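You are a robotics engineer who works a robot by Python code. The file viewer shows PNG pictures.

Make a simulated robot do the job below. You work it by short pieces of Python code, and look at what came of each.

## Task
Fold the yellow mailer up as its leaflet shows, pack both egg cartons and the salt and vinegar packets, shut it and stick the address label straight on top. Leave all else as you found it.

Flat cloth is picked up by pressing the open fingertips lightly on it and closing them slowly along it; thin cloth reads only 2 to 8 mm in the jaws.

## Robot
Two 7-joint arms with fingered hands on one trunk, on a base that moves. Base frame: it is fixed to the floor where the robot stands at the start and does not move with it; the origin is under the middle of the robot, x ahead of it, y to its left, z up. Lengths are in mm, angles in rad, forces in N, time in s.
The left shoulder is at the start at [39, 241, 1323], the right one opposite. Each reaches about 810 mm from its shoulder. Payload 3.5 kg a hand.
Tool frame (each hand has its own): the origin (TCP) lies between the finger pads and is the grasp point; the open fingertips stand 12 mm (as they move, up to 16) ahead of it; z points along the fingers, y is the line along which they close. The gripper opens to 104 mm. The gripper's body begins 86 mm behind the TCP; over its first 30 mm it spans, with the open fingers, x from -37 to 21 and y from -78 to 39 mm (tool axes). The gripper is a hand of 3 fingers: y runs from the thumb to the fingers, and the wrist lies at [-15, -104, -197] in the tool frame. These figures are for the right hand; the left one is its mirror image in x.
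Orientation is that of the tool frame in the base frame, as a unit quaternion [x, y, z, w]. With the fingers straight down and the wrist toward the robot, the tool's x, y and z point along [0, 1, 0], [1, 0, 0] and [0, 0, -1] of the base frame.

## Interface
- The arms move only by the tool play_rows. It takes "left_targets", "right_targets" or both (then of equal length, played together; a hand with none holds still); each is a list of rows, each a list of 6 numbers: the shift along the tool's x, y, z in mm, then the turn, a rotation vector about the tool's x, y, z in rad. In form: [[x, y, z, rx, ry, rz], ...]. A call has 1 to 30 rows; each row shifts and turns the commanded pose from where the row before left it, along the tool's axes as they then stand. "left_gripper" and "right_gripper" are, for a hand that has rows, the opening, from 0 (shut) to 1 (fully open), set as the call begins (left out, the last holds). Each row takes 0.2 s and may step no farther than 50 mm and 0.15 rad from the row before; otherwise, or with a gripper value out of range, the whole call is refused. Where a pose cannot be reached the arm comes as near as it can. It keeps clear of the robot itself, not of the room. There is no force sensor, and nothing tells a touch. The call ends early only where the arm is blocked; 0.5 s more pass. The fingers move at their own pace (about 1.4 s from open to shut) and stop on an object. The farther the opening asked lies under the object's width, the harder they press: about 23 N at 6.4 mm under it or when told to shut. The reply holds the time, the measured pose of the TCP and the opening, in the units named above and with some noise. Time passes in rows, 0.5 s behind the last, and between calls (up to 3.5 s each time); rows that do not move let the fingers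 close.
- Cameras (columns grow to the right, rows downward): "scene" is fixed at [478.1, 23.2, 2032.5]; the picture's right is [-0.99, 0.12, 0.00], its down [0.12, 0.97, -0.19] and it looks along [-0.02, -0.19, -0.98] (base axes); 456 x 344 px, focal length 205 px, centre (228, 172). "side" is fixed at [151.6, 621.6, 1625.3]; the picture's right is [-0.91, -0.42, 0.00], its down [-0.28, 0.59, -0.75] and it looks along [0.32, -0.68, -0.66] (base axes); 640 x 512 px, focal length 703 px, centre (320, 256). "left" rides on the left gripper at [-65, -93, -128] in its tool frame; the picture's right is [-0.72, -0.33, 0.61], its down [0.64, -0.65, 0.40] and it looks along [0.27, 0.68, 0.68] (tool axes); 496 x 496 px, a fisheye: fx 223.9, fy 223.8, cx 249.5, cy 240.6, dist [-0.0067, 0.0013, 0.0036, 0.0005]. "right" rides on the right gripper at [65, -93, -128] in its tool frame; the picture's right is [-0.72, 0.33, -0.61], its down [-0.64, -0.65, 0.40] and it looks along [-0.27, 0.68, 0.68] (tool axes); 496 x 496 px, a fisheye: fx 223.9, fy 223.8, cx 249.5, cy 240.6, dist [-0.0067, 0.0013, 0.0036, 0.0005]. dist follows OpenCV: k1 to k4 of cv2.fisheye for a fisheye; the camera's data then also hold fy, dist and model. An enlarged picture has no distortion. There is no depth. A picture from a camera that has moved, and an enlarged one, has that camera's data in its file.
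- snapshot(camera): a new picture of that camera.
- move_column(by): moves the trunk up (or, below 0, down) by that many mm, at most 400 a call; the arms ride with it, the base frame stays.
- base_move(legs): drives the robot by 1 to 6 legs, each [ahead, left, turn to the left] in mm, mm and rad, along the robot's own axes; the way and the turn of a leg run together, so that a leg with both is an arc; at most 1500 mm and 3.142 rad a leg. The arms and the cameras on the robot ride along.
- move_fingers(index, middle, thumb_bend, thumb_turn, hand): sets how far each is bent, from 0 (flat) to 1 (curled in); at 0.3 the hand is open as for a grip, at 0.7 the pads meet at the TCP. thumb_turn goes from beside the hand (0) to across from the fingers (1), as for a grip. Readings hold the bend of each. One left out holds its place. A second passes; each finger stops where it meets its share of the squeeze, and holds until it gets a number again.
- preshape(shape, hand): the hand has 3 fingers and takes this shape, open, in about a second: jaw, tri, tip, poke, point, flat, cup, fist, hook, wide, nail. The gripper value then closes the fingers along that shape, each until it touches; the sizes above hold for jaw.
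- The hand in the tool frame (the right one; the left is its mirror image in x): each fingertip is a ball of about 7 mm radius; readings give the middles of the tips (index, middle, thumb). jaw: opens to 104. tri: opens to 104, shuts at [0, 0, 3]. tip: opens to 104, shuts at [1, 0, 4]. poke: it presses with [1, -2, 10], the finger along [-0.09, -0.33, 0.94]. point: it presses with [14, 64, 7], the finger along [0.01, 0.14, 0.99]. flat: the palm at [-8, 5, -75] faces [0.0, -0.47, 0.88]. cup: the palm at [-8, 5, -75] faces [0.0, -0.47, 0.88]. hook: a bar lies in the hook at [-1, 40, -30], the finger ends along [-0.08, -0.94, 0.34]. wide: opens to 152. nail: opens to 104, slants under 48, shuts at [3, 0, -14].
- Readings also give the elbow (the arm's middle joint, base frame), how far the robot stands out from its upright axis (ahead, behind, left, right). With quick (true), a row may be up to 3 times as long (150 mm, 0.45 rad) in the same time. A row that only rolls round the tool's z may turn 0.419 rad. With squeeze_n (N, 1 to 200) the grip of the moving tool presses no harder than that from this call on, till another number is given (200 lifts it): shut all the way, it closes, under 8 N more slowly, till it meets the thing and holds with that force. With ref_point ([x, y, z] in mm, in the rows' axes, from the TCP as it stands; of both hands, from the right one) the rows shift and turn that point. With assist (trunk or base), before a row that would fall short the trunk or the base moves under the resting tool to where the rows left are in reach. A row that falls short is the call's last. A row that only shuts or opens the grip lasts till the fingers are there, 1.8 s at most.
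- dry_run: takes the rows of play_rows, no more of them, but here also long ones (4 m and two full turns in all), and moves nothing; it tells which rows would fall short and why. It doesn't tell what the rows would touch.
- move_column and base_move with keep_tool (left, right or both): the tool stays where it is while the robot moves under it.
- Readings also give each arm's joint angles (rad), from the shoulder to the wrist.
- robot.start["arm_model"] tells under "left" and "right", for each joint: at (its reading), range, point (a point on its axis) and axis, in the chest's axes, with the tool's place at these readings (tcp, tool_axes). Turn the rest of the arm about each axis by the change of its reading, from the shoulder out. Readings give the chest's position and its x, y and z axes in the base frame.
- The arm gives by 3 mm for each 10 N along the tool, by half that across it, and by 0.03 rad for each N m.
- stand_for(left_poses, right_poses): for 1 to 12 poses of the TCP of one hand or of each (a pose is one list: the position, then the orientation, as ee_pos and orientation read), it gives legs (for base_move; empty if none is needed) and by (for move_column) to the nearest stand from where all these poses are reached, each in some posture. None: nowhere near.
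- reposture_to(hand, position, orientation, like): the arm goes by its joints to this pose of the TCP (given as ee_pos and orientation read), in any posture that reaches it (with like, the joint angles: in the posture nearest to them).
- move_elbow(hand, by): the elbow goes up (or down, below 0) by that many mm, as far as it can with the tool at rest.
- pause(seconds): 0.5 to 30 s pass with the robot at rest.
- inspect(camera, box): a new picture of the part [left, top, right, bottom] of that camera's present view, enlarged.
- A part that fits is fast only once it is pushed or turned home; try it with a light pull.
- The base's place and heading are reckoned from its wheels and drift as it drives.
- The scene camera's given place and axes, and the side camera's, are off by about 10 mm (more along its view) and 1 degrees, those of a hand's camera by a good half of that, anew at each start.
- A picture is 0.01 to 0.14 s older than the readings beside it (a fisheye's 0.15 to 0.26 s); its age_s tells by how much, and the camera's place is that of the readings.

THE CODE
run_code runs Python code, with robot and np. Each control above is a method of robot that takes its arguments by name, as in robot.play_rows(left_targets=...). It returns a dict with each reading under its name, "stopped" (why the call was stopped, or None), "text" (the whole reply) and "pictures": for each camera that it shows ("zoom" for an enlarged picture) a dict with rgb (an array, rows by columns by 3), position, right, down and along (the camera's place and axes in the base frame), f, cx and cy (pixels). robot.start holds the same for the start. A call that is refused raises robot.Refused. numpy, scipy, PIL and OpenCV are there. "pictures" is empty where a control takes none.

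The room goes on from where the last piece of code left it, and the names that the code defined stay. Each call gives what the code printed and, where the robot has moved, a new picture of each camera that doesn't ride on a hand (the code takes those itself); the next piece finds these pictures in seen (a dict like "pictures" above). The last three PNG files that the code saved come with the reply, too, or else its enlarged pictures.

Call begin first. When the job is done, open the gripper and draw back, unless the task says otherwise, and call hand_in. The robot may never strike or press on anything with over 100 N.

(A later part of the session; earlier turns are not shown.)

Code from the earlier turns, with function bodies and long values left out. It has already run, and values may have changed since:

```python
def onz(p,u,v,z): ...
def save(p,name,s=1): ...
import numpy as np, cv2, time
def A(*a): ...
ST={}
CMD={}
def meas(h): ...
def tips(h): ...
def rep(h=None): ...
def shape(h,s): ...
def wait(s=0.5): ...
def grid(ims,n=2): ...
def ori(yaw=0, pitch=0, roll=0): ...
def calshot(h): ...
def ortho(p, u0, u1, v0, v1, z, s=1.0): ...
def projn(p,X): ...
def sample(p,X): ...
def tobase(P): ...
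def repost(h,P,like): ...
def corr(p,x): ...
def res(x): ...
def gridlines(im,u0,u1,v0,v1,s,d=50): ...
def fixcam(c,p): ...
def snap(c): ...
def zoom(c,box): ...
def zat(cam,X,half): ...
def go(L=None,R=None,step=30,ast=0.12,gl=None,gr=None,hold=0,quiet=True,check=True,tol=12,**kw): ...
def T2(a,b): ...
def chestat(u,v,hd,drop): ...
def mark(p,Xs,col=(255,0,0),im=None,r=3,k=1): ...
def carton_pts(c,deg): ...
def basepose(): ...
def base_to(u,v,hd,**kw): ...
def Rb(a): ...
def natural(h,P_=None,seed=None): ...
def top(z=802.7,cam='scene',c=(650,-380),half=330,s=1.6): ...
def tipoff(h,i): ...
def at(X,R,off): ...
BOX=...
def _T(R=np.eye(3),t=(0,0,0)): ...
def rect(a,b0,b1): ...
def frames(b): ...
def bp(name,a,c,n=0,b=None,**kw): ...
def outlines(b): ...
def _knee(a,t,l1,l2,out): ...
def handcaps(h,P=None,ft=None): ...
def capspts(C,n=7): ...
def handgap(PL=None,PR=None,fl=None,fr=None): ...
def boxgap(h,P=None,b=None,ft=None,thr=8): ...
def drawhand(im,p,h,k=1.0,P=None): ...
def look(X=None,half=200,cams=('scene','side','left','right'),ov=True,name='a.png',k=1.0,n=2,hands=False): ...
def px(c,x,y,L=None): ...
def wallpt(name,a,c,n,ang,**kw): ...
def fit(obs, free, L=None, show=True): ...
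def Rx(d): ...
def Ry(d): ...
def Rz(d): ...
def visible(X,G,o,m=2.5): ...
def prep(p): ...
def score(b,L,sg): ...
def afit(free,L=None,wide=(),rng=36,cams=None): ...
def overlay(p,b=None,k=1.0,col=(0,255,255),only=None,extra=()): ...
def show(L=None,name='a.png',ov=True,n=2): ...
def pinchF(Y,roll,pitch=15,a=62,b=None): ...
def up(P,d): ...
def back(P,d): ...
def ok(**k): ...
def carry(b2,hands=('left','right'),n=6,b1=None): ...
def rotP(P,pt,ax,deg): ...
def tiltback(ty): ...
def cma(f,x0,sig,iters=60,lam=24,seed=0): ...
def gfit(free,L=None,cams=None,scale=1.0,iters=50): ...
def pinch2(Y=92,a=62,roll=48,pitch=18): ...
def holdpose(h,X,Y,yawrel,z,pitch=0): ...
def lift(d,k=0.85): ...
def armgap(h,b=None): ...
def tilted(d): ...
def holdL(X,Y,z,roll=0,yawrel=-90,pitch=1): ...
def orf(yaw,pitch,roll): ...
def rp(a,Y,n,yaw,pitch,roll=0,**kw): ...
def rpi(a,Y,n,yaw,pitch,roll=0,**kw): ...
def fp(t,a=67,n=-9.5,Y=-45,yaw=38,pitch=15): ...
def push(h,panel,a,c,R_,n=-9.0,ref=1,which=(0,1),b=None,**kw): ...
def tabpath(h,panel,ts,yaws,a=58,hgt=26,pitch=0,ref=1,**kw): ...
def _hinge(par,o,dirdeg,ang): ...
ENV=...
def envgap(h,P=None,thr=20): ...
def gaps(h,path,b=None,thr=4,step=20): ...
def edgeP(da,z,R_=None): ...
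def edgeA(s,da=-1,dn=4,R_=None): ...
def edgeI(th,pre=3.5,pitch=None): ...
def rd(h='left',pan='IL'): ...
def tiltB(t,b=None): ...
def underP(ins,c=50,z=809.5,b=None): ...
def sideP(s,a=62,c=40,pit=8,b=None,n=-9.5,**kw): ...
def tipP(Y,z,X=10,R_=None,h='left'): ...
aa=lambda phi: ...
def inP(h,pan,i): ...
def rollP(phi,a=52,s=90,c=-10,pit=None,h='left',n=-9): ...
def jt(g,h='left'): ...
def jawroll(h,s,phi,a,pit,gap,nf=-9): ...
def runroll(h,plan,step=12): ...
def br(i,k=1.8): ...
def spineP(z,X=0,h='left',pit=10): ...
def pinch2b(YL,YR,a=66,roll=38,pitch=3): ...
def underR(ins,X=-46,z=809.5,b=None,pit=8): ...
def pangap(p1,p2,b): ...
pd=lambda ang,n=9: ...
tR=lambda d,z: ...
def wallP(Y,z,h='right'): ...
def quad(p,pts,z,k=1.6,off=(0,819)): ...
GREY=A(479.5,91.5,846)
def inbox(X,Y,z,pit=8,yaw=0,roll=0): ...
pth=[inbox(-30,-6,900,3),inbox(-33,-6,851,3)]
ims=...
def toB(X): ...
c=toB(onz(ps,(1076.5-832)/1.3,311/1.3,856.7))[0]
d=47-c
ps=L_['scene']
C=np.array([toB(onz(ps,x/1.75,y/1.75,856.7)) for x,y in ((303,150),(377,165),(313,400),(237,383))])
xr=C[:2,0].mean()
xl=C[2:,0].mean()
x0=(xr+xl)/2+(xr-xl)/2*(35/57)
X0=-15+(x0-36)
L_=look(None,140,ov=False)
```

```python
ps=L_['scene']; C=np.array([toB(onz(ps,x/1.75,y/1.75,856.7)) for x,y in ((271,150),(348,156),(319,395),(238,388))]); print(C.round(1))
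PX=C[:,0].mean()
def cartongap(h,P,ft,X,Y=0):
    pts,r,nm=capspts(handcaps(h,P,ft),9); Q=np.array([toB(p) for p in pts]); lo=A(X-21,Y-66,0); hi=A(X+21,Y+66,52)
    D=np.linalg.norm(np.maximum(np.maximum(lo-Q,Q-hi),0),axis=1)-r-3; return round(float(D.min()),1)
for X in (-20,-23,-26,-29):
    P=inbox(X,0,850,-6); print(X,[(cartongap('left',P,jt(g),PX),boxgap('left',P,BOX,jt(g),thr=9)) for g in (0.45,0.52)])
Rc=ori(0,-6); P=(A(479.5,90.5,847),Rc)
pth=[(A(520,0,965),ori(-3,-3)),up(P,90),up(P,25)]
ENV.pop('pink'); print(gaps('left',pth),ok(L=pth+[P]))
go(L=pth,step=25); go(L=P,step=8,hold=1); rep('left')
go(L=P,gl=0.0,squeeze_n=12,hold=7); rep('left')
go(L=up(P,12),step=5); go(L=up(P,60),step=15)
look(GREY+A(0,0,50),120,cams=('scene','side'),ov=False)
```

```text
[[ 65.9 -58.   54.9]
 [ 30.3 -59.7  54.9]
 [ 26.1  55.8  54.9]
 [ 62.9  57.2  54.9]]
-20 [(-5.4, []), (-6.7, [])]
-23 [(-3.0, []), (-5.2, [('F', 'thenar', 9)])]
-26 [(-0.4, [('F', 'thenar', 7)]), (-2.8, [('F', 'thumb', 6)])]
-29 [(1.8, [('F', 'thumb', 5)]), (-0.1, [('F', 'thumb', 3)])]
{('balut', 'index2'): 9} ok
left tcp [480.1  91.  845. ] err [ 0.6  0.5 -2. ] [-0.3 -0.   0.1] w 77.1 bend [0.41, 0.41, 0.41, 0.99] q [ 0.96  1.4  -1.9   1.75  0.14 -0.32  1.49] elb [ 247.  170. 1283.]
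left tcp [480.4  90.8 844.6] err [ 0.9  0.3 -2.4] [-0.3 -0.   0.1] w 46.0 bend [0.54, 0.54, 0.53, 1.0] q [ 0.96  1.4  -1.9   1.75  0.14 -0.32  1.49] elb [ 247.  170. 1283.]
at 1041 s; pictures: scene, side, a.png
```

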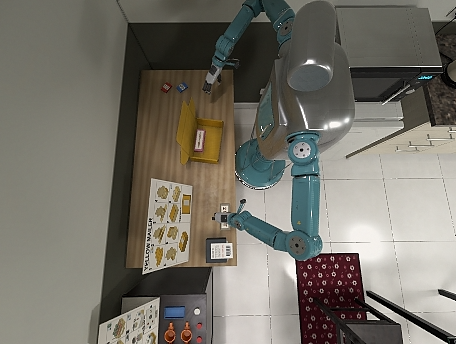

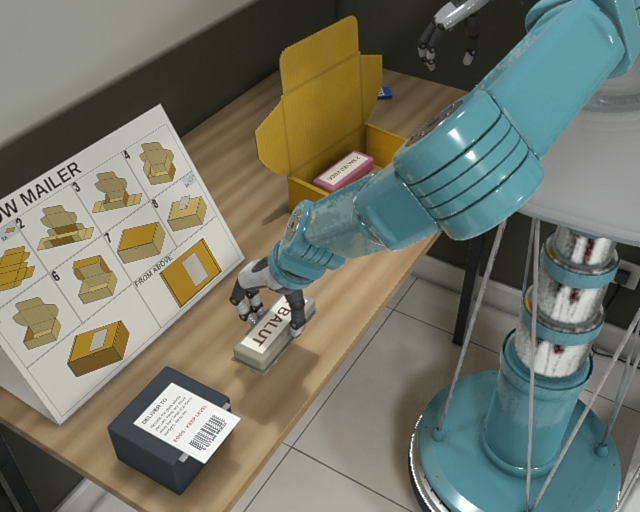

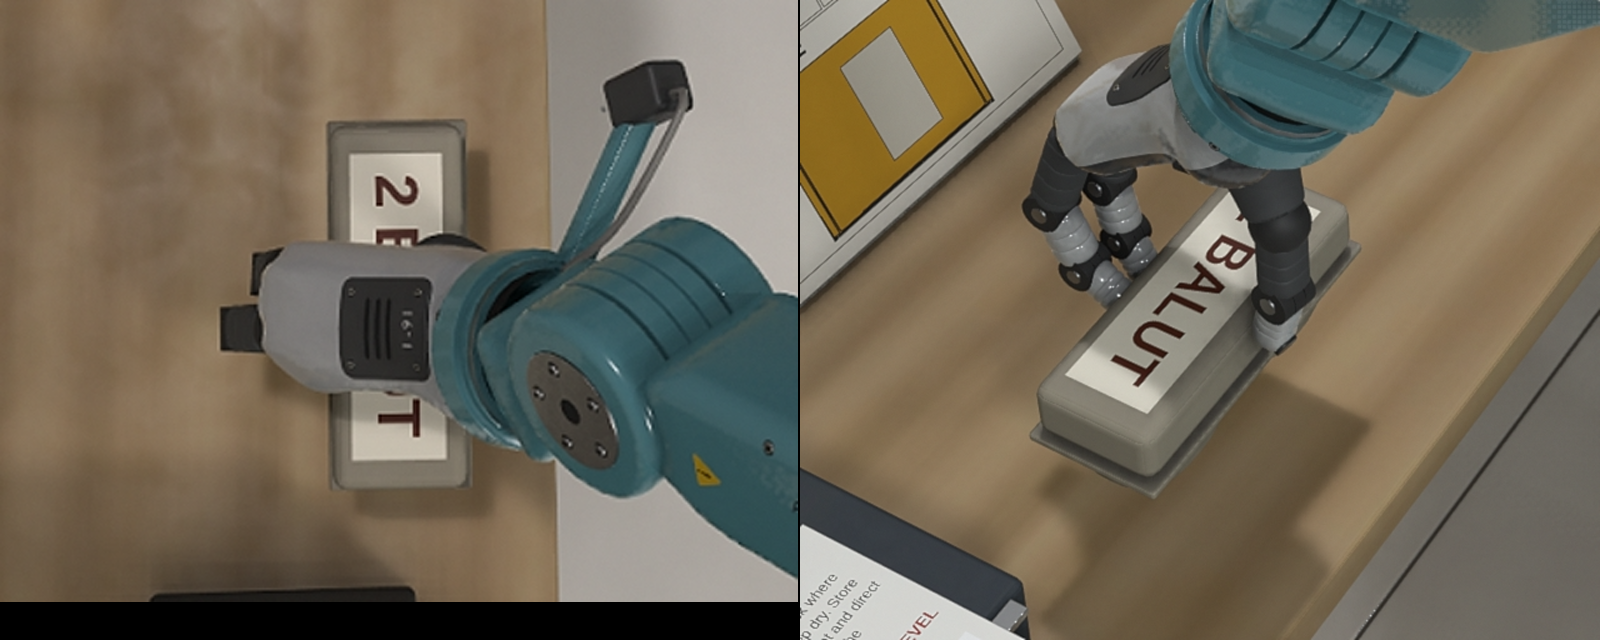

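```python
pth=[(A(500,50,955),ori(0,-6)),inbox(-15,170,958,-6),inbox(-22,-1,955,-6),inbox(-26,-1,905,-6),inbox(-29,-1,868,-6)]
print(gaps('left',pth),ok(L=pth))
go(L=pth,step=22); rep('left')
go(L=inbox(-29,-1,852,-6),step=4,hold=1); rep('left')
go(L=inbox(-29,-1,847.5,-6),step=2,hold=1); rep('left')
ims=[zat('right',bp('floor',0,0,40),110)['rgb']]
go(L=CMD['left'],gl=0.52,hold=4); rep('left')
go(L=[inbox(-28,-1,862,-6),inbox(-24,-1,880,-6)],step=4); go(L=[inbox(-15,-1,950,-3),inbox(-25,185,960,0)],step=22)
L_=look(None,140,ov=False)
```

```text
{} ok
left tcp [ 552.2 -345.3  866.5] err [-0.9  2.  -1.5] [-0.  -0.4  0.1] w 45.9 bend [0.54, 0.54, 0.53, 1.0] q [ 1.04  0.3  -1.81  1.69  0.38 -1.24  1.59] elb [ 441.  -59. 1168.]
left tcp [ 554.8 -347.   856.9] err [1.8 0.3 4.9] [-0.3 -1.2  0.2] w 45.9 bend [0.54, 0.55, 0.53, 1.0] q [ 1.02  0.29 -1.81  1.66  0.34 -1.22  1.6 ] elb [ 436.  -61. 1161.]
left tcp [ 553.1 -346.8  856. ] err [0.  0.5 8.5] [-0.3 -2.1  0.2] w 45.9 bend [0.56, 0.57, 0.51, 1.0] q [ 1.01  0.29 -1.81  1.66  0.31 -1.22  1.61] elb [ 437.  -63. 1158.]
left tcp [ 554.8 -347.6  855.4] err [ 1.7 -0.3  7.9] [-0.3 -2.2  0.5] w 56.2 bend [0.52, 0.5, 0.47, 0.99] q [ 1.01  0.29 -1.81  1.66  0.3  -1.22  1.61] elb [ 437.  -63. 1158.]
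at 1057 s; pictures: scene, side, a.png
```

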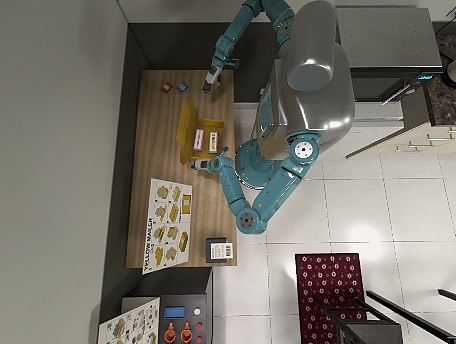

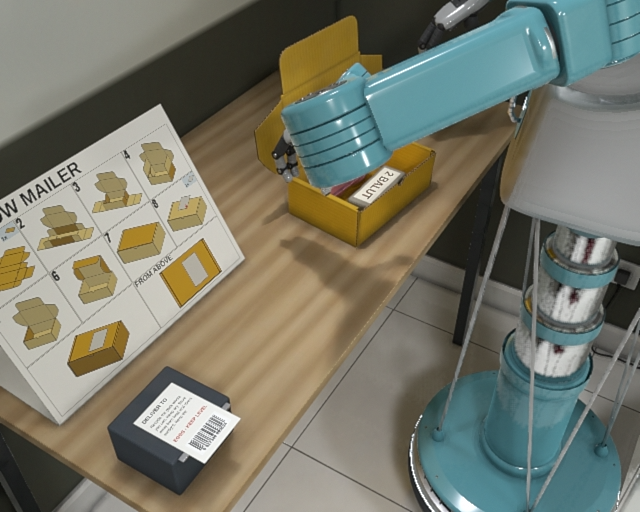

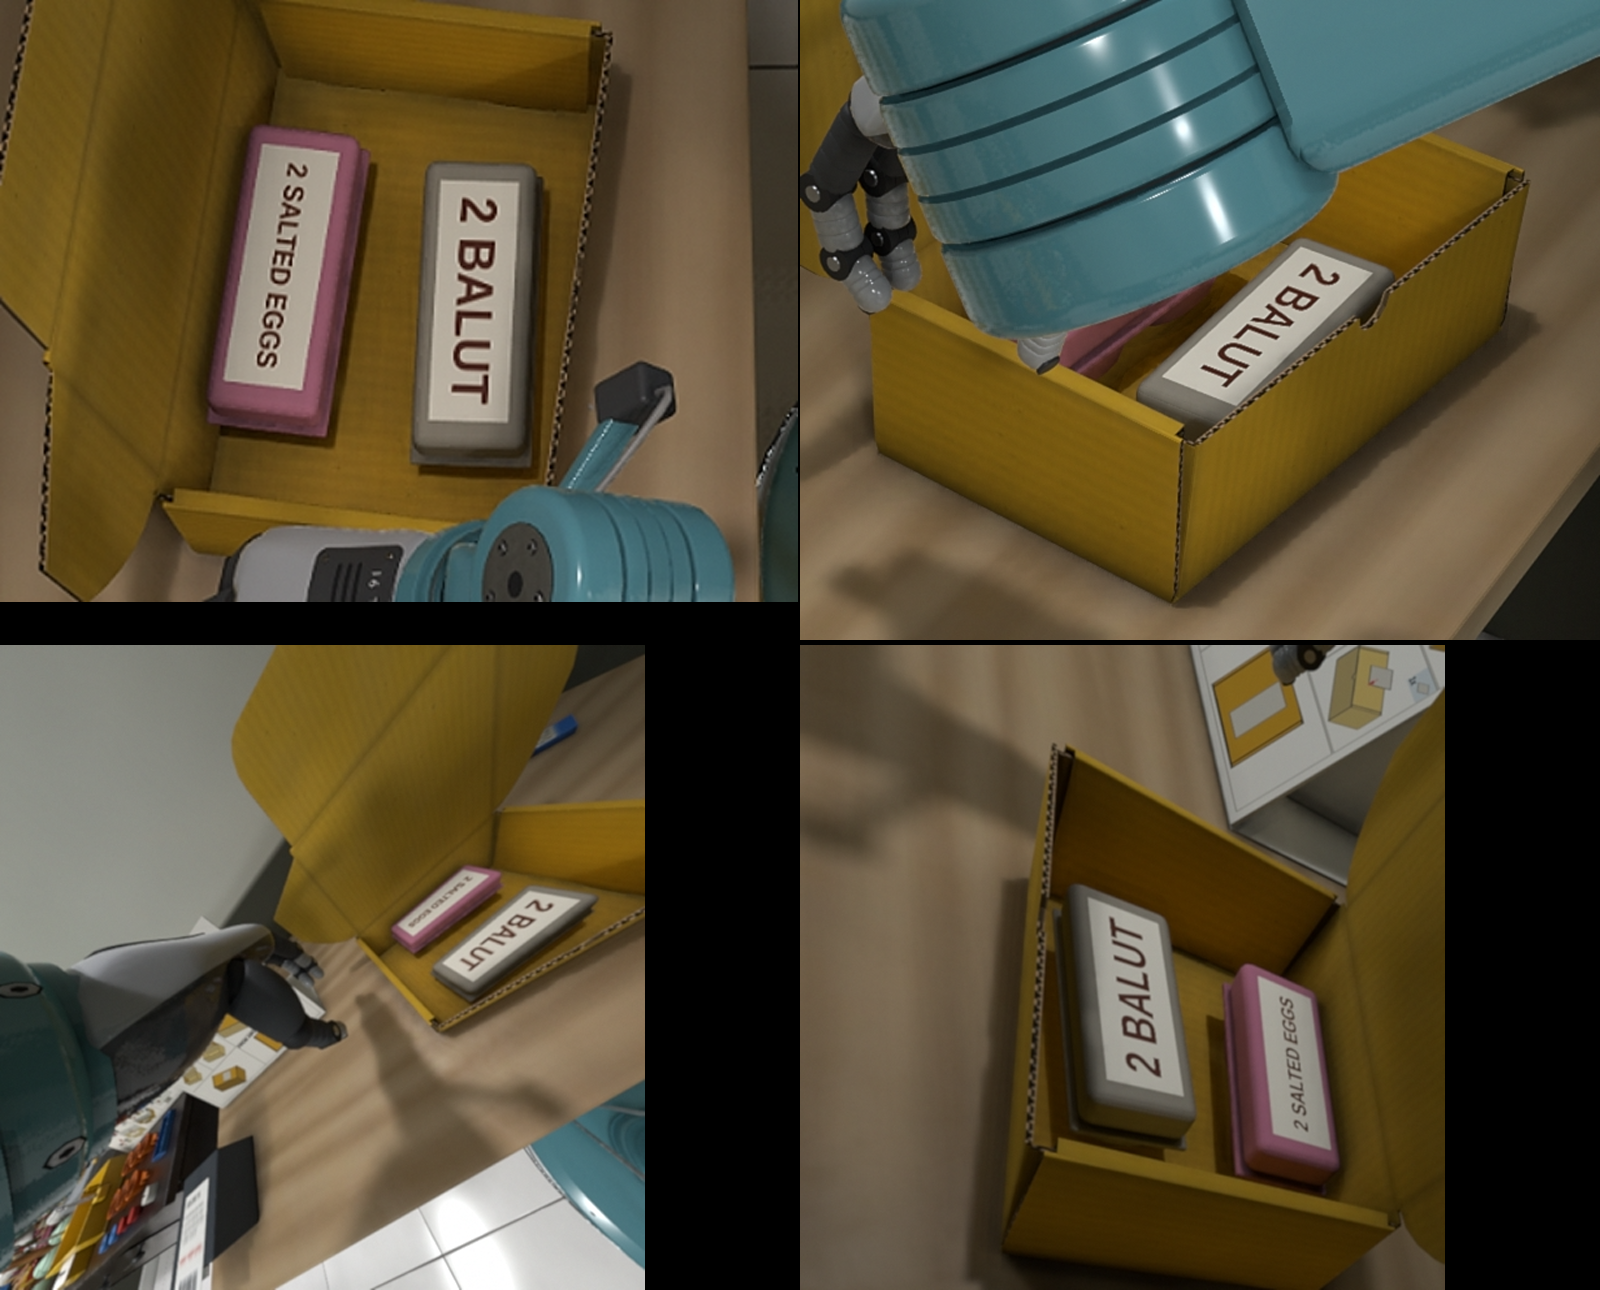

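```python
ps=L_['scene']
def cpose(ps,pts,k=1.75,z=856.7):
    C=np.array([toB(onz(ps,x/k,y/k,z)) for x,y in pts]); c=C.mean(0); d=(C[2]+C[3]-C[0]-C[1])/2; yw=np.degrees(np.arctan2(-d[0],d[1])); print(c.round(1),round(yw,1),round(np.linalg.norm(d),1)); return c,yw
cg,yg=cpose(ps,((441,180),(519,181),(508,421),(428,421)))
cp,yp=cpose(ps,((262,144),(338,151),(304,390),(223,382)))
def topP(c,yw,z,off=-11): 
    q=A(c[0],c[1],0)+Rz(yw)@A(off,0,0); return inbox(q[0],q[1],z,1,-90+yw,6)
go(L=inbox(-25,150,960,0,-45),step=25,gl=0.7)
P=topP(cg,yg,867); print(boxgap('left',P,thr=10),ok(L=[up(P,80),P]))
go(L=[up(P,80),up(P,8)],step=20,hold=1); rep('left')
z=873
while z>862:
    z-=1.0; go(L=topP(cg,yg,z),hold=1); e=meas('left')[0][2]-z; print(z,round(e,1),[round(t[2],1) for t in tips('left')])
    if z<869 and e>1.0: break
ims=[zat('right',bp('floor',-20,0,50),110)['rgb'],zat('scene',bp('floor',0,0,40),130)['rgb']]
save(grid(ims,2),'a.png',1.3)
```

```text
[-37.    1.8  54.9] 5.3 115.4
[52.2 -3.1 54.9] 0.6 115.7
[] ok
left tcp [ 534.2 -341.   873.3] err [-0.3  2.1 -1.7] [-0.1 -0.2 -0.1] w 72.8 bend [0.42, 0.42, 0.42, 0.99] q [ 1.38  0.39 -2.19  1.62  1.44 -0.23 -0.41] elb [ 469.  -30. 1254.]
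872.0 -0.8 [np.float64(867.4), np.float64(869.3), np.float64(866.7)]
871.0 0.6 [np.float64(867.9), np.float64(869.7), np.float64(867.1)]
870.0 0.3 [np.float64(866.5), np.float64(868.4), np.float64(865.8)]
869.0 -1.2 [np.float64(864.0), np.float64(865.9), np.float64(863.3)]
868.0 0.2 [np.float64(864.4), np.float64(866.3), np.float64(863.7)]
867.0 -0.3 [np.float64(862.9), np.float64(864.7), np.float64(863.5)]
866.0 0.2 [np.float64(862.3), np.float64(864.1), np.float64(863.1)]
865.0 1.3 [np.float64(862.3), np.float64(864.1), np.float64(863.3)]
at 1066 s; pictures: scene, side, a.png
```

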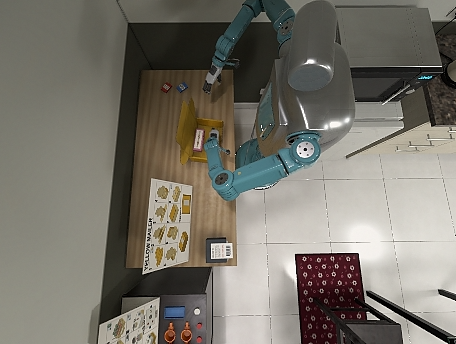

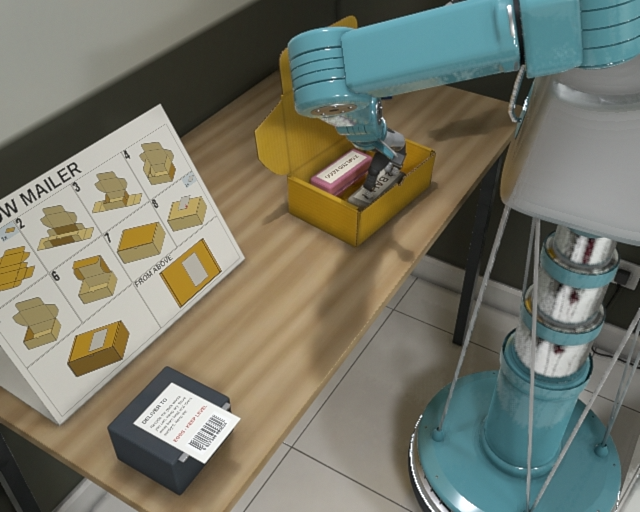

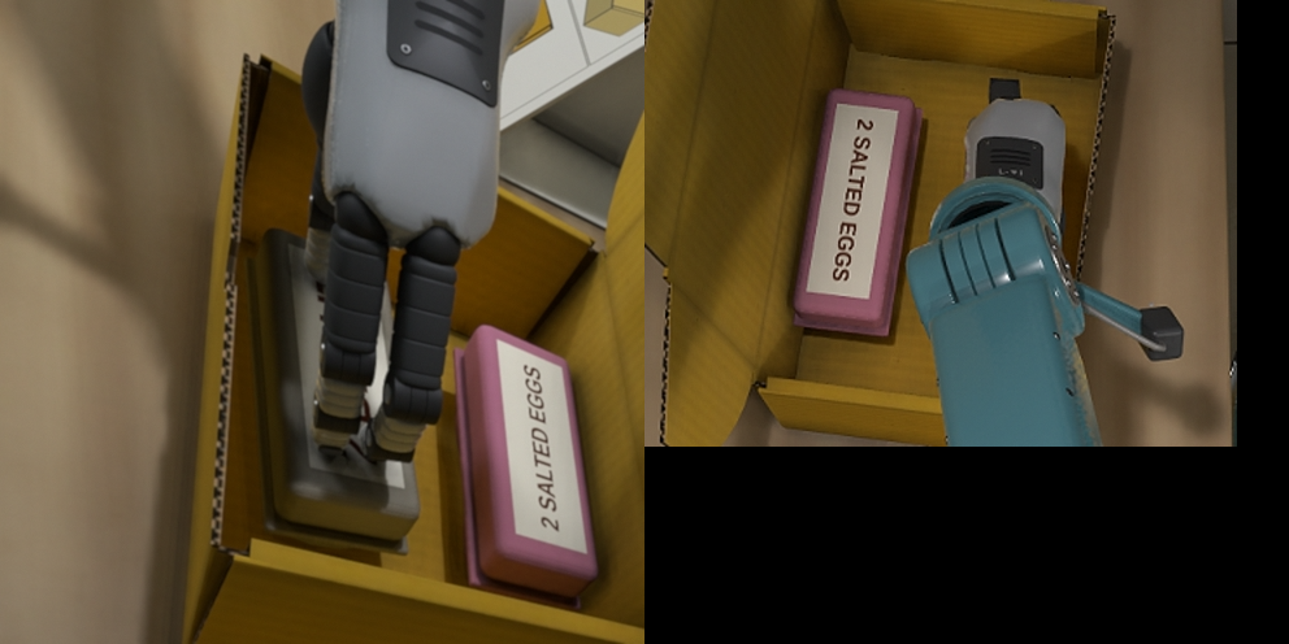

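```python
go(L=topP(cg+A(12,-1,0),2,865),step=2,hold=1); rep('left')
ims=[zat('right',bp('floor',-20,0,50),110)['rgb'],zat('side',bp('floor',0,0,40),120)['rgb'],zat('scene',bp('floor',0,0,40),130)['rgb']]
save(grid(ims,2),'a.png',1.3)
```

```text
left tcp [ 547.1 -345.5  866. ] err [ 0.8 -0.5  1. ] [0.3 0.  0.3] w 72.7 bend [0.42, 0.42, 0.41, 1.0] q [ 1.28  0.39 -2.05  1.5   1.7  -0.35 -0.79] elb [ 465.  -29. 1231.]
at 1068 s; pictures: scene, side, a.png
```

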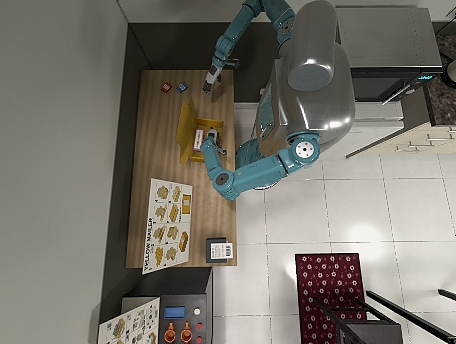

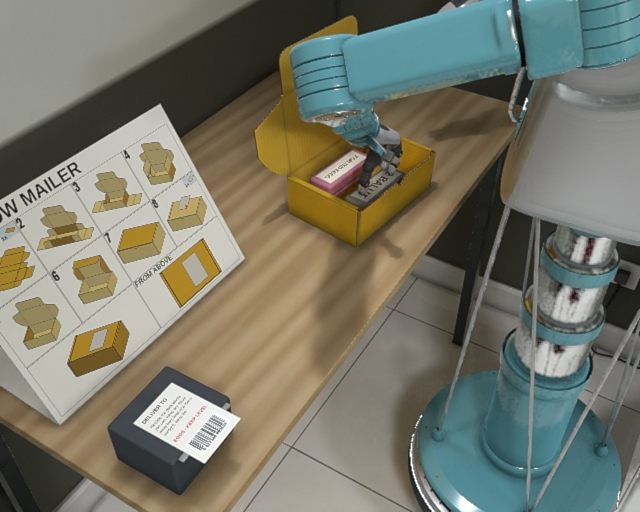

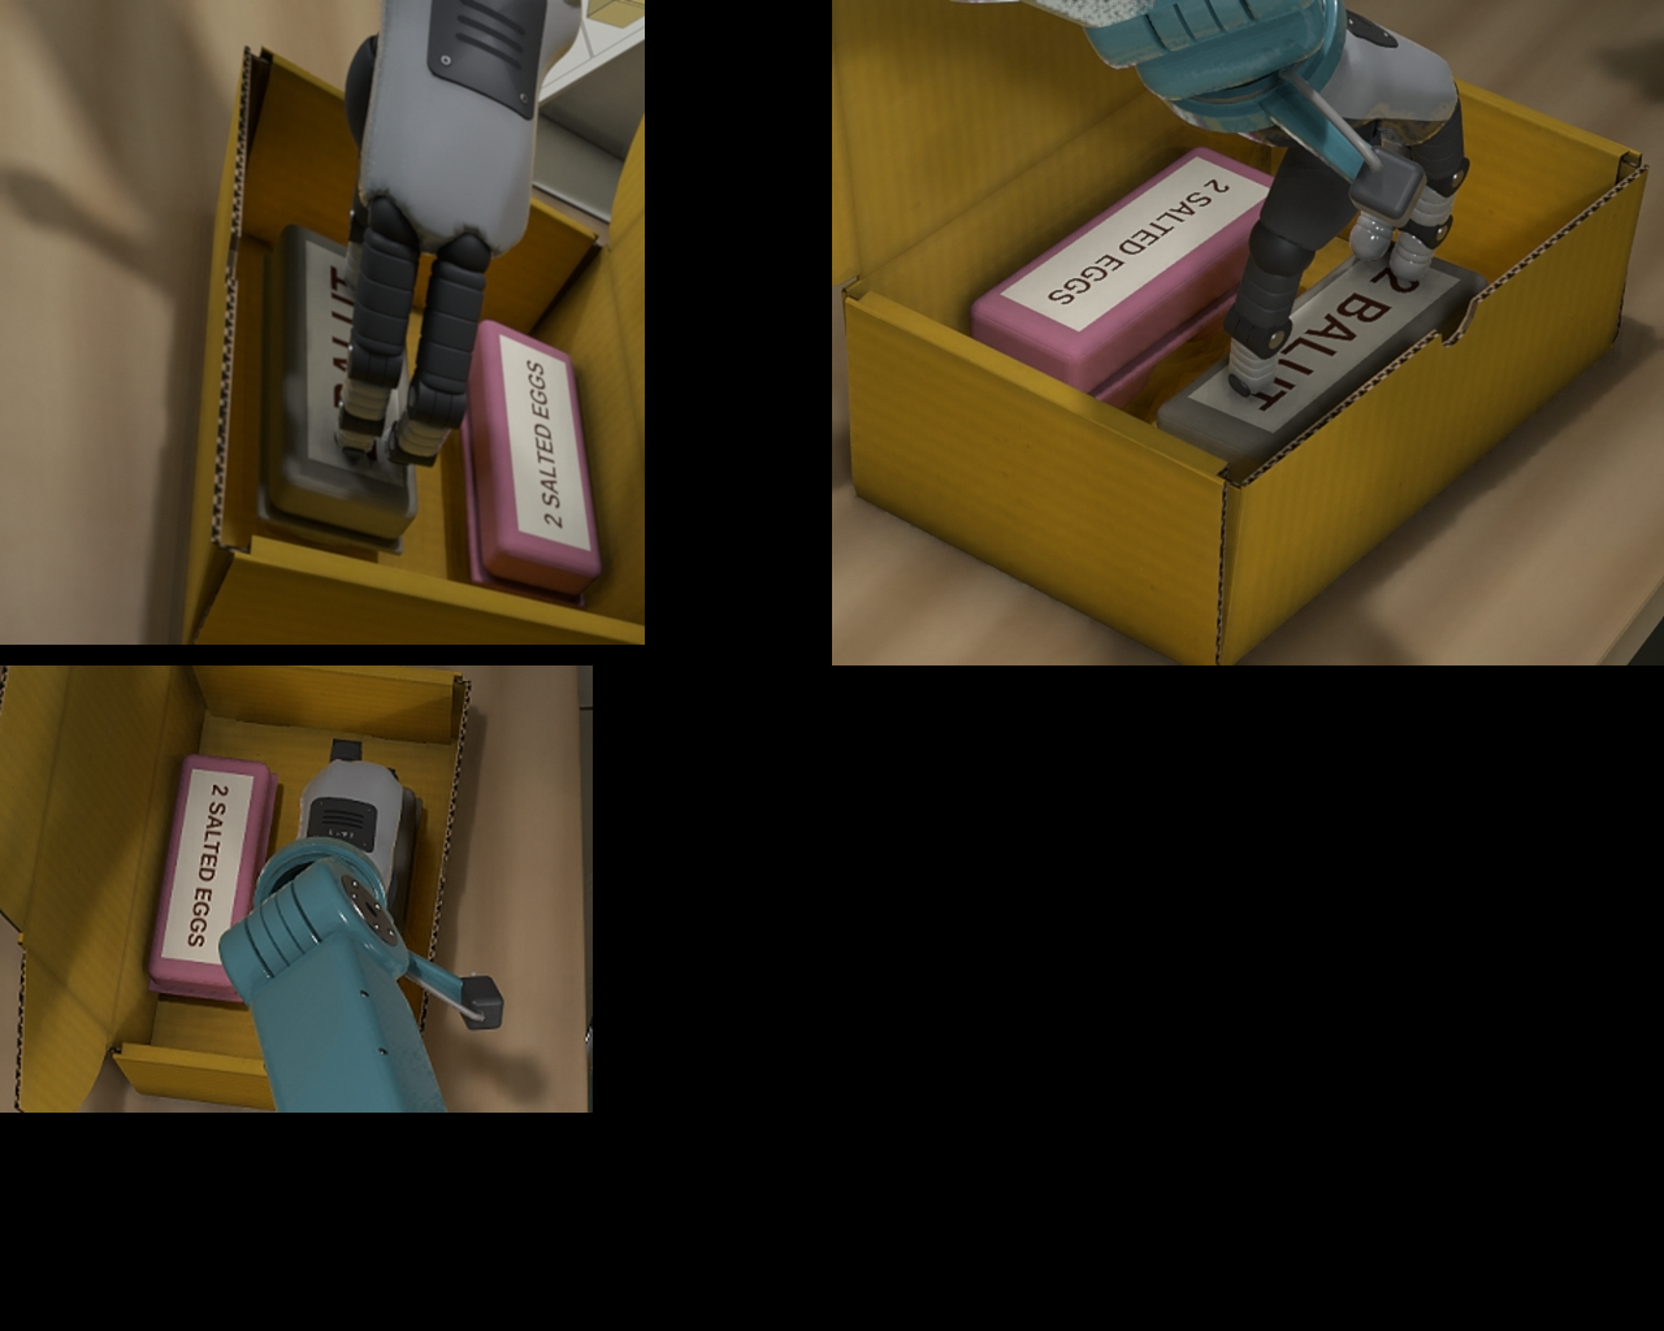

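```python
go(L=up(CMD['left'],15),step=5); go(L=inbox(-25,130,975,0,-90),step=22)
shape('left','point'); wait(1.0); print(ST['left_fingertips'])
go(L=inbox(-25,230,975,0,-90),step=25)
L_=look(None,140,ov=False)
def pointP(X,Y,z,pit=-10,roll=0):
    p=bp('floor',X,Y); return at(A(p[0],p[1],z),ori(BOX['yaw']-90,pit,roll),tipoff('left',0))
for pit in (0,-10):
  for roll in (0,6,-6):
    P=pointP(-68,0,850,pit,roll); print(pit,roll,ok(L=P),boxgap('left',P,thr=10),[toB(P[0]+P[1]@tipoff('left',i)).round(0) for i in (1,2)])
```

```text
[[-14.5, 63.1, -0.5], [10.5, -7.0, -56.6], [-18.0, 31.4, -27.6]]
0 0 ok [('F', 'thumb', 2)] [array([-43.,  70., 104.]), array([-72.,  32.,  75.])]
0 6 ok [('F', 'thumb', -1)] [array([-49.,  70., 107.]), array([-74.,  32.,  75.])]
0 -6 ok [('F', 'index2', 4)] [array([-37.,  70., 101.]), array([-69.,  32.,  76.])]
-10 0 ok [('F', 'thumb', 2)] [array([-43.,  59., 116.]), array([-71.,  27.,  80.])]
-10 6 ok [('F', 'thumb', -1)] [array([-49.,  59., 118.]), array([-74.,  27.,  80.])]
-10 -6 ok [('F', 'index2', 4)] [array([-37.,  60., 113.]), array([-69.,  26.,  81.])]
at 1075 s; pictures: scene, side, a.png
```

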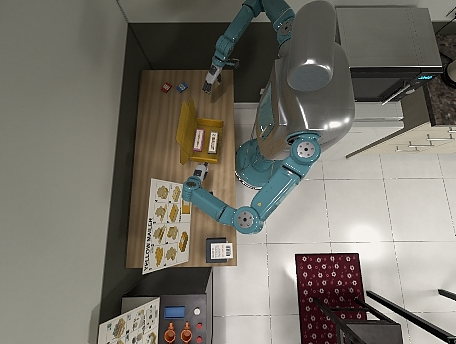

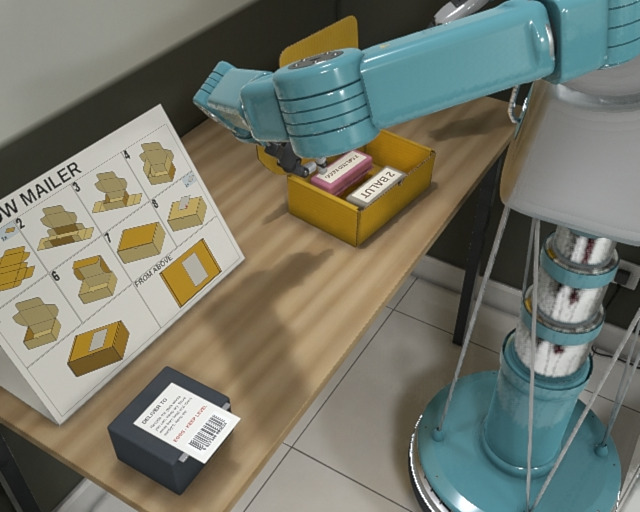

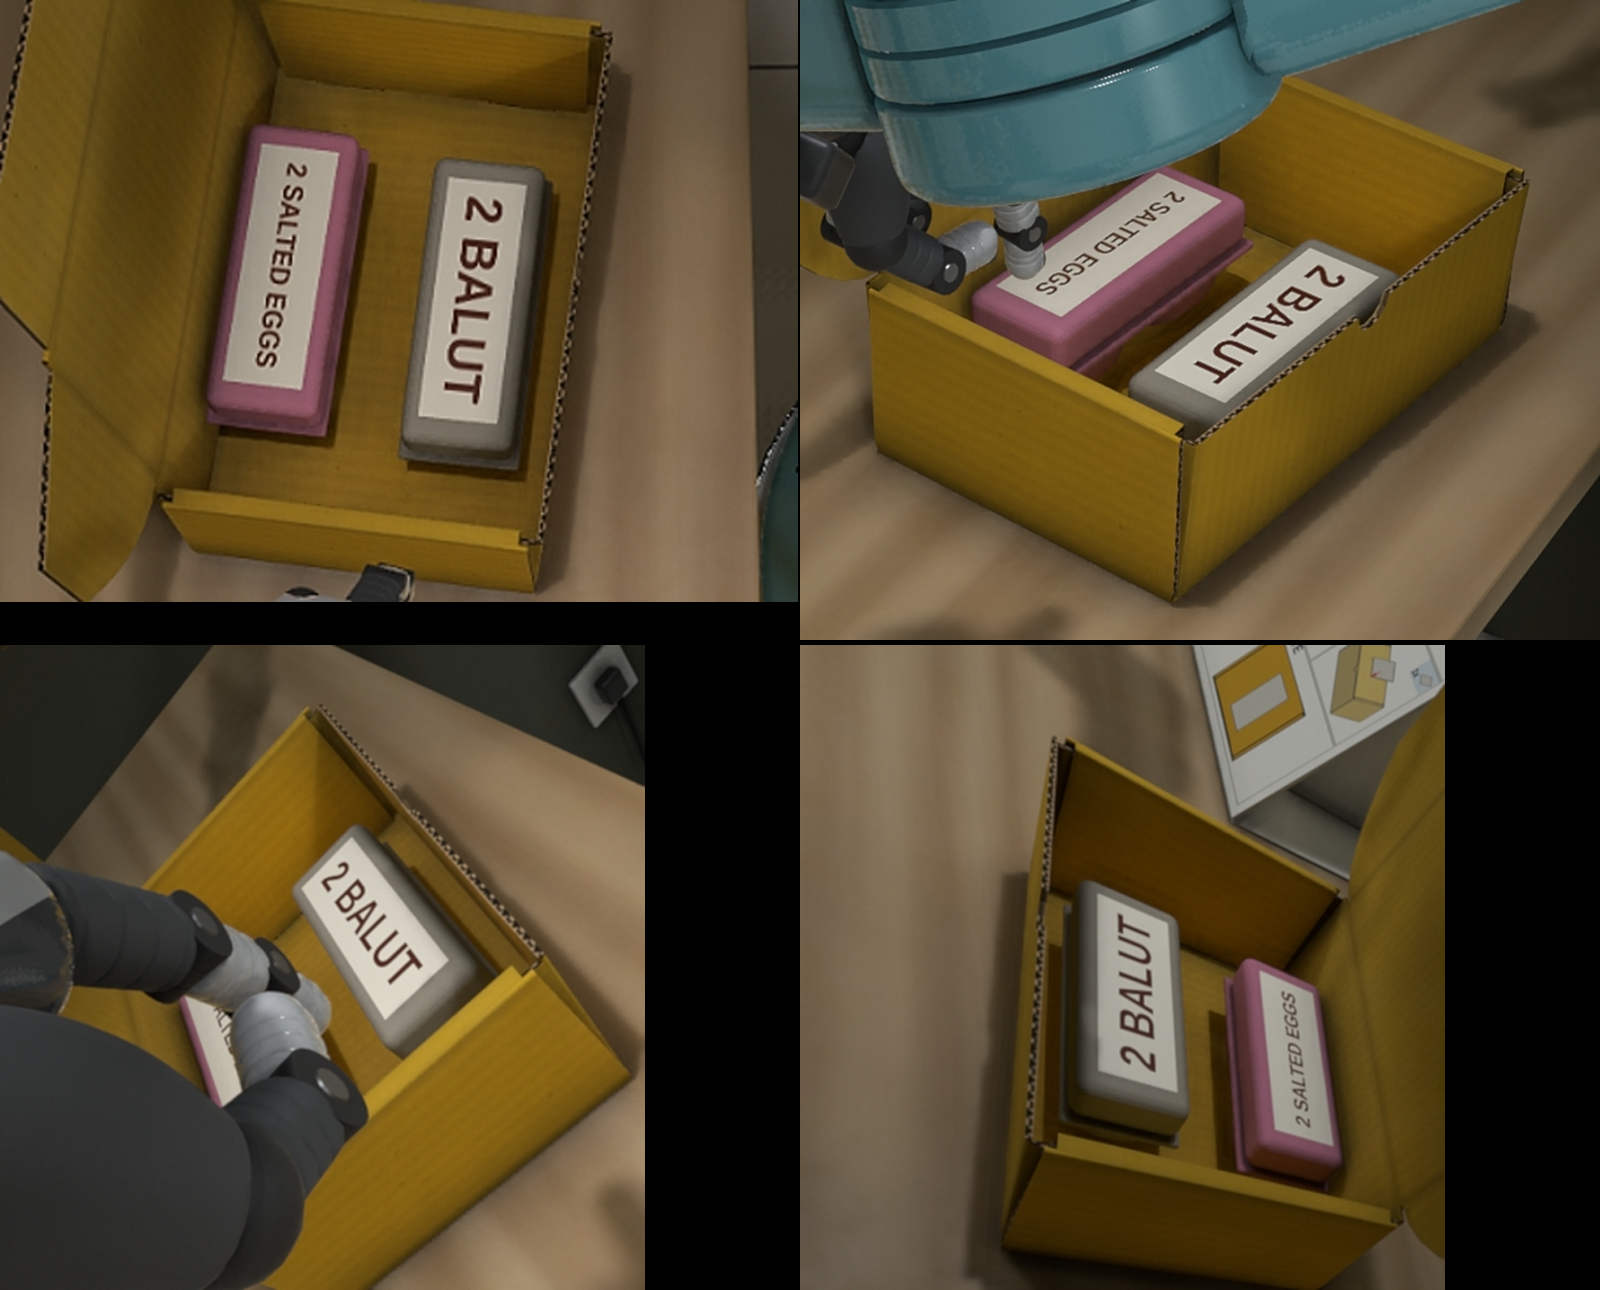

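```python
ps=L_['scene']; cg,yg=cpose(ps,((448,177),(527,184),(497,423),(419,417)))
Xs=cg[0]-24-9
pp=lambda X,z:pointP(X,cg[1],z,-4,-4)
print(boxgap('left',pp(Xs,850),thr=8))
go(L=[pp(Xs+15,960),pp(Xs+2,900),pp(Xs,868)],step=20,hold=1); print(toB(tips('left')[0]).round(1))
for z in (862,858,854,850):
    go(L=pp(Xs,z),hold=1); e=meas('left')[0]-CMD['left'][0]; print(z,toB(tips('left')[0]).round(1),e.round(1))
    if e[2]>2.2: break
ims=[zat('right',bp('floor',-40,0,50),80)['rgb'],zat('side',bp('floor',-30,0,50),90)['rgb']]
save(grid(ims,2),'a.png',1.3)
```

```text
[-36.4   1.6  54.9] 1.4 115.5
[('F', 'thumb', 2)]
[-67.6   1.6  65.3]
862 [-68.6   1.7  58.9] [ 1.  -0.  -1.4]
858 [-69.7   1.3  57.8] [ 0.4 -0.7  0.8]
854 [-69.8  -0.2  57.3] [-0.3 -0.5  3.7]
at 1080 s; pictures: scene, side, a.png
```

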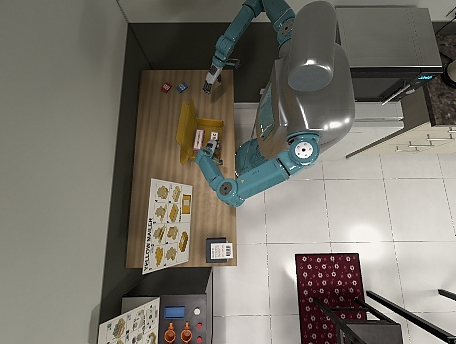

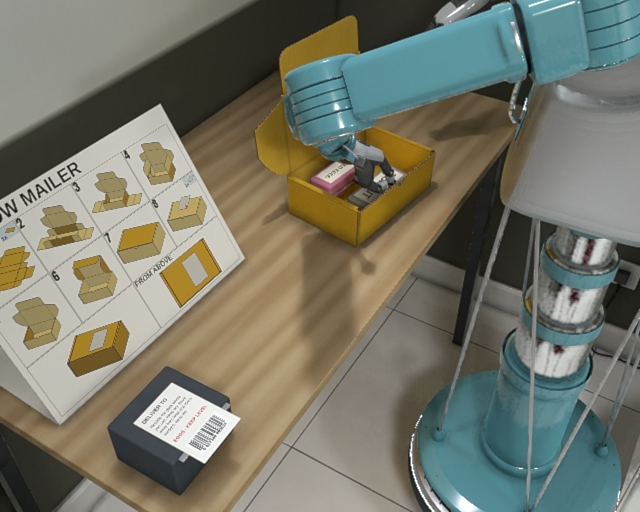

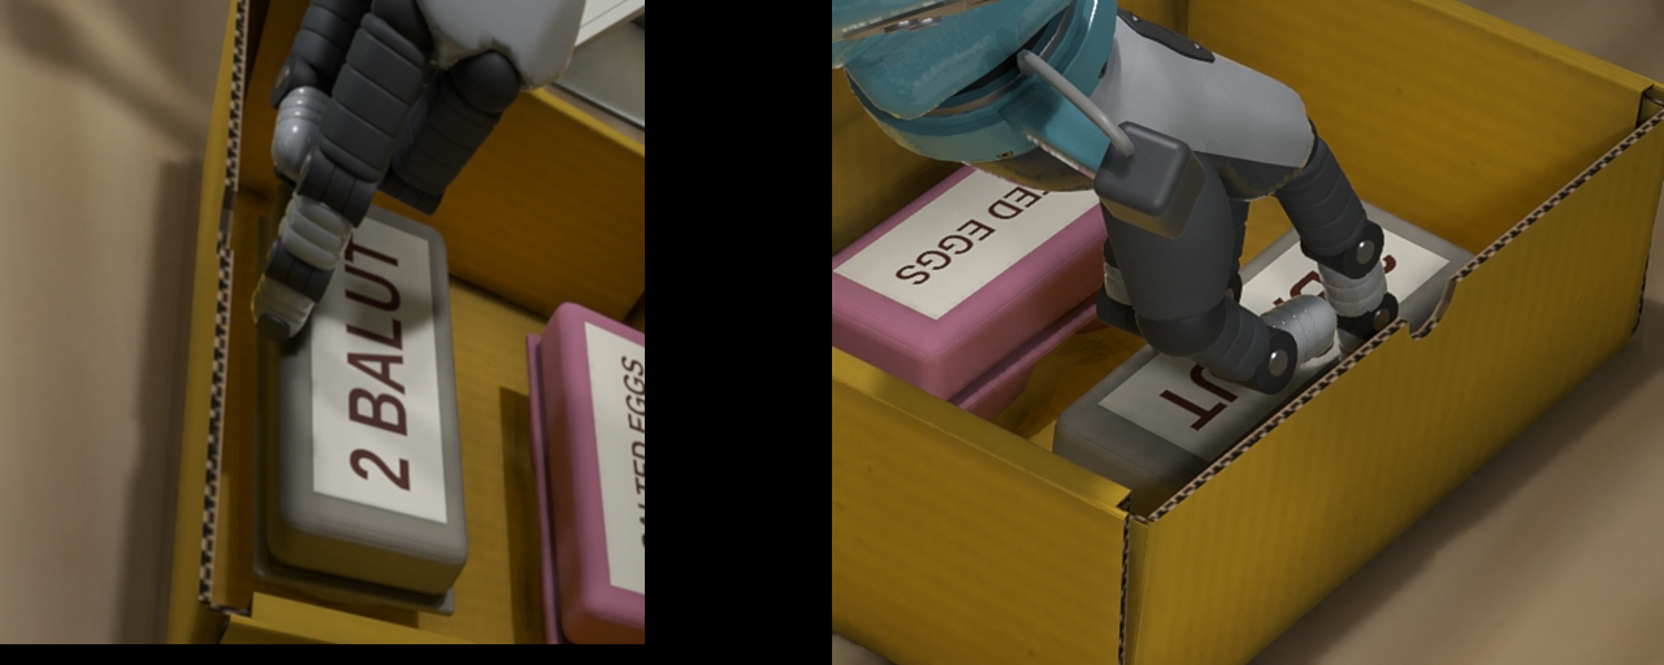

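```python
go(L=pp(Xs,857.5),hold=1)
go(L=[pp(Xs+5,857),pp(Xs+10,856.5)],step=2,hold=1); print(toB(tips('left')[0]).round(1),(meas('left')[0]-CMD['left'][0]).round(1))
ims=[zat('right',bp('floor',-40,0,50),80)['rgb'],zat('side',bp('floor',-30,0,50),90)['rgb']]
save(grid(ims,2),'a.png',1.3)
```

```text
[-63.8   1.3  58.8] [-2.  -1.2  2.7]
at 1083 s; pictures: scene, side, a.png
```

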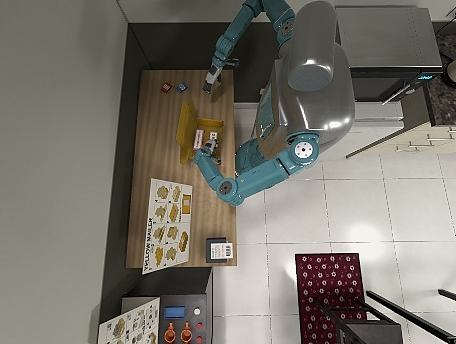

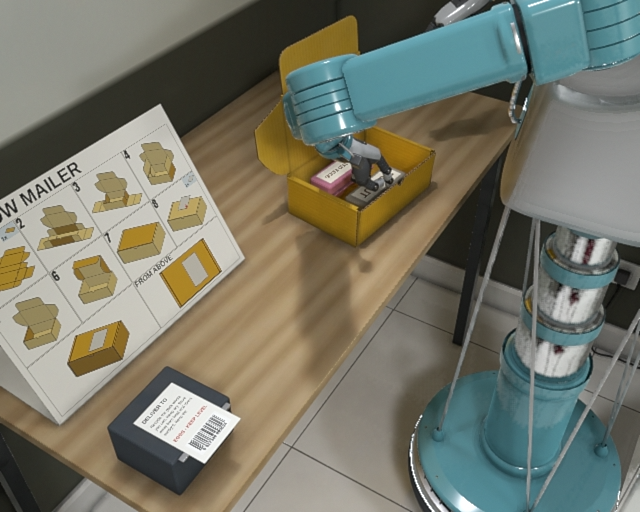

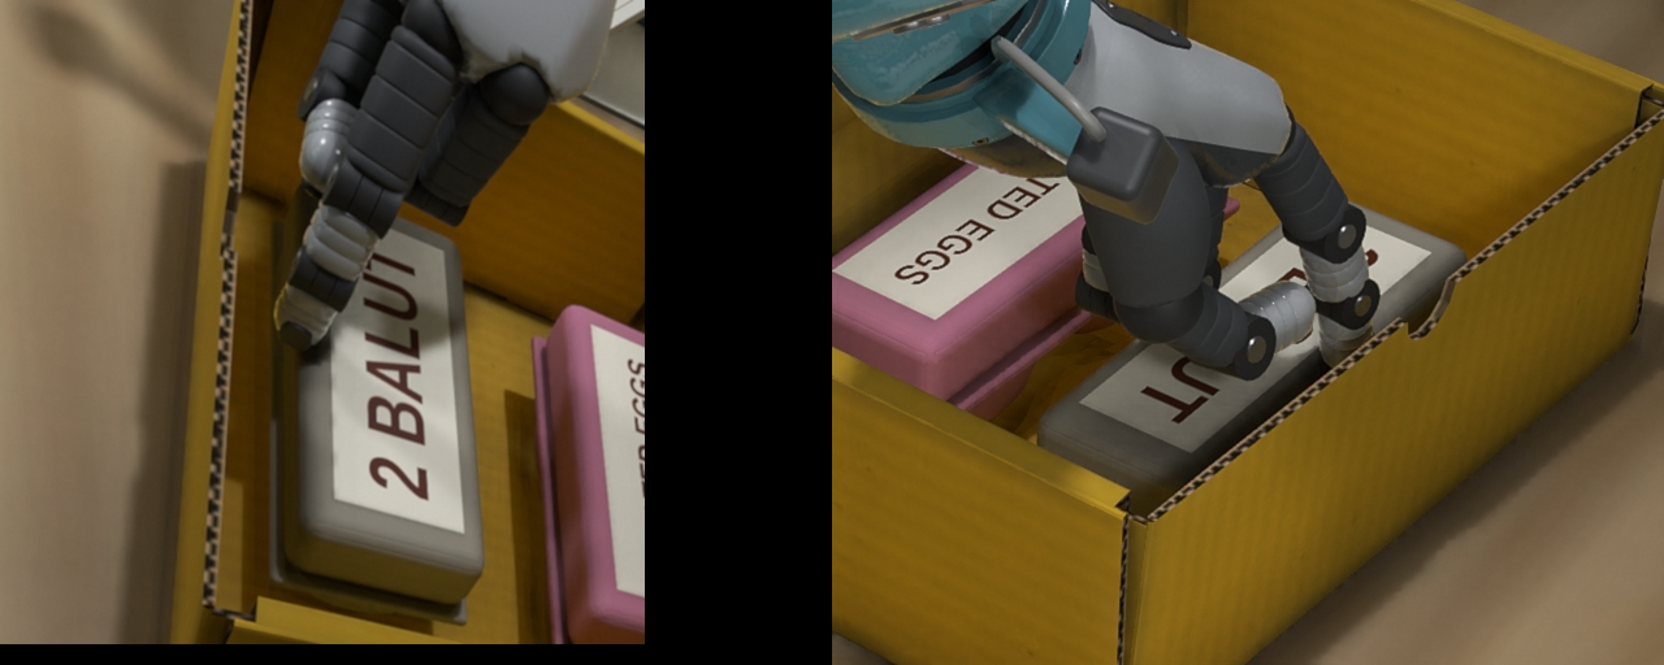

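```python
go(L=[pp(Xs+3,861),pp(Xs-1,860)],step=3,hold=1)
for z in (855,851,848):
    go(L=pp(Xs-1,z),hold=1); e=meas('left')[0]-CMD['left'][0]; print(z,toB(tips('left')[0]).round(1),e.round(1))
    if e[2]>2.2: break
for dx in (8,16,24):
    go(L=pp(Xs+dx,z),step=2,hold=1); e=meas('left')[0]-CMD['left'][0]; print(dx,toB(tips('left')[0]).round(1),e.round(1))
    if e[2]>3 or e[0]<-2.5: break
ims=[zat('right',bp('floor',-20,0,50),90)['rgb'],zat('side',bp('floor',-10,0,50),100)['rgb']]
save(grid(ims,2),'a.png',1.3)
```

```text
855 [-70.3  -1.   54.3] [0.5 1.6 0.8]
851 [-71.9  -1.9  52.9] [-1.1 -0.8  2.4]
8 [-62.8   0.2  56.9] [-1.2 -2.4  4. ]
at 1088 s; pictures: scene, side, a.png
```

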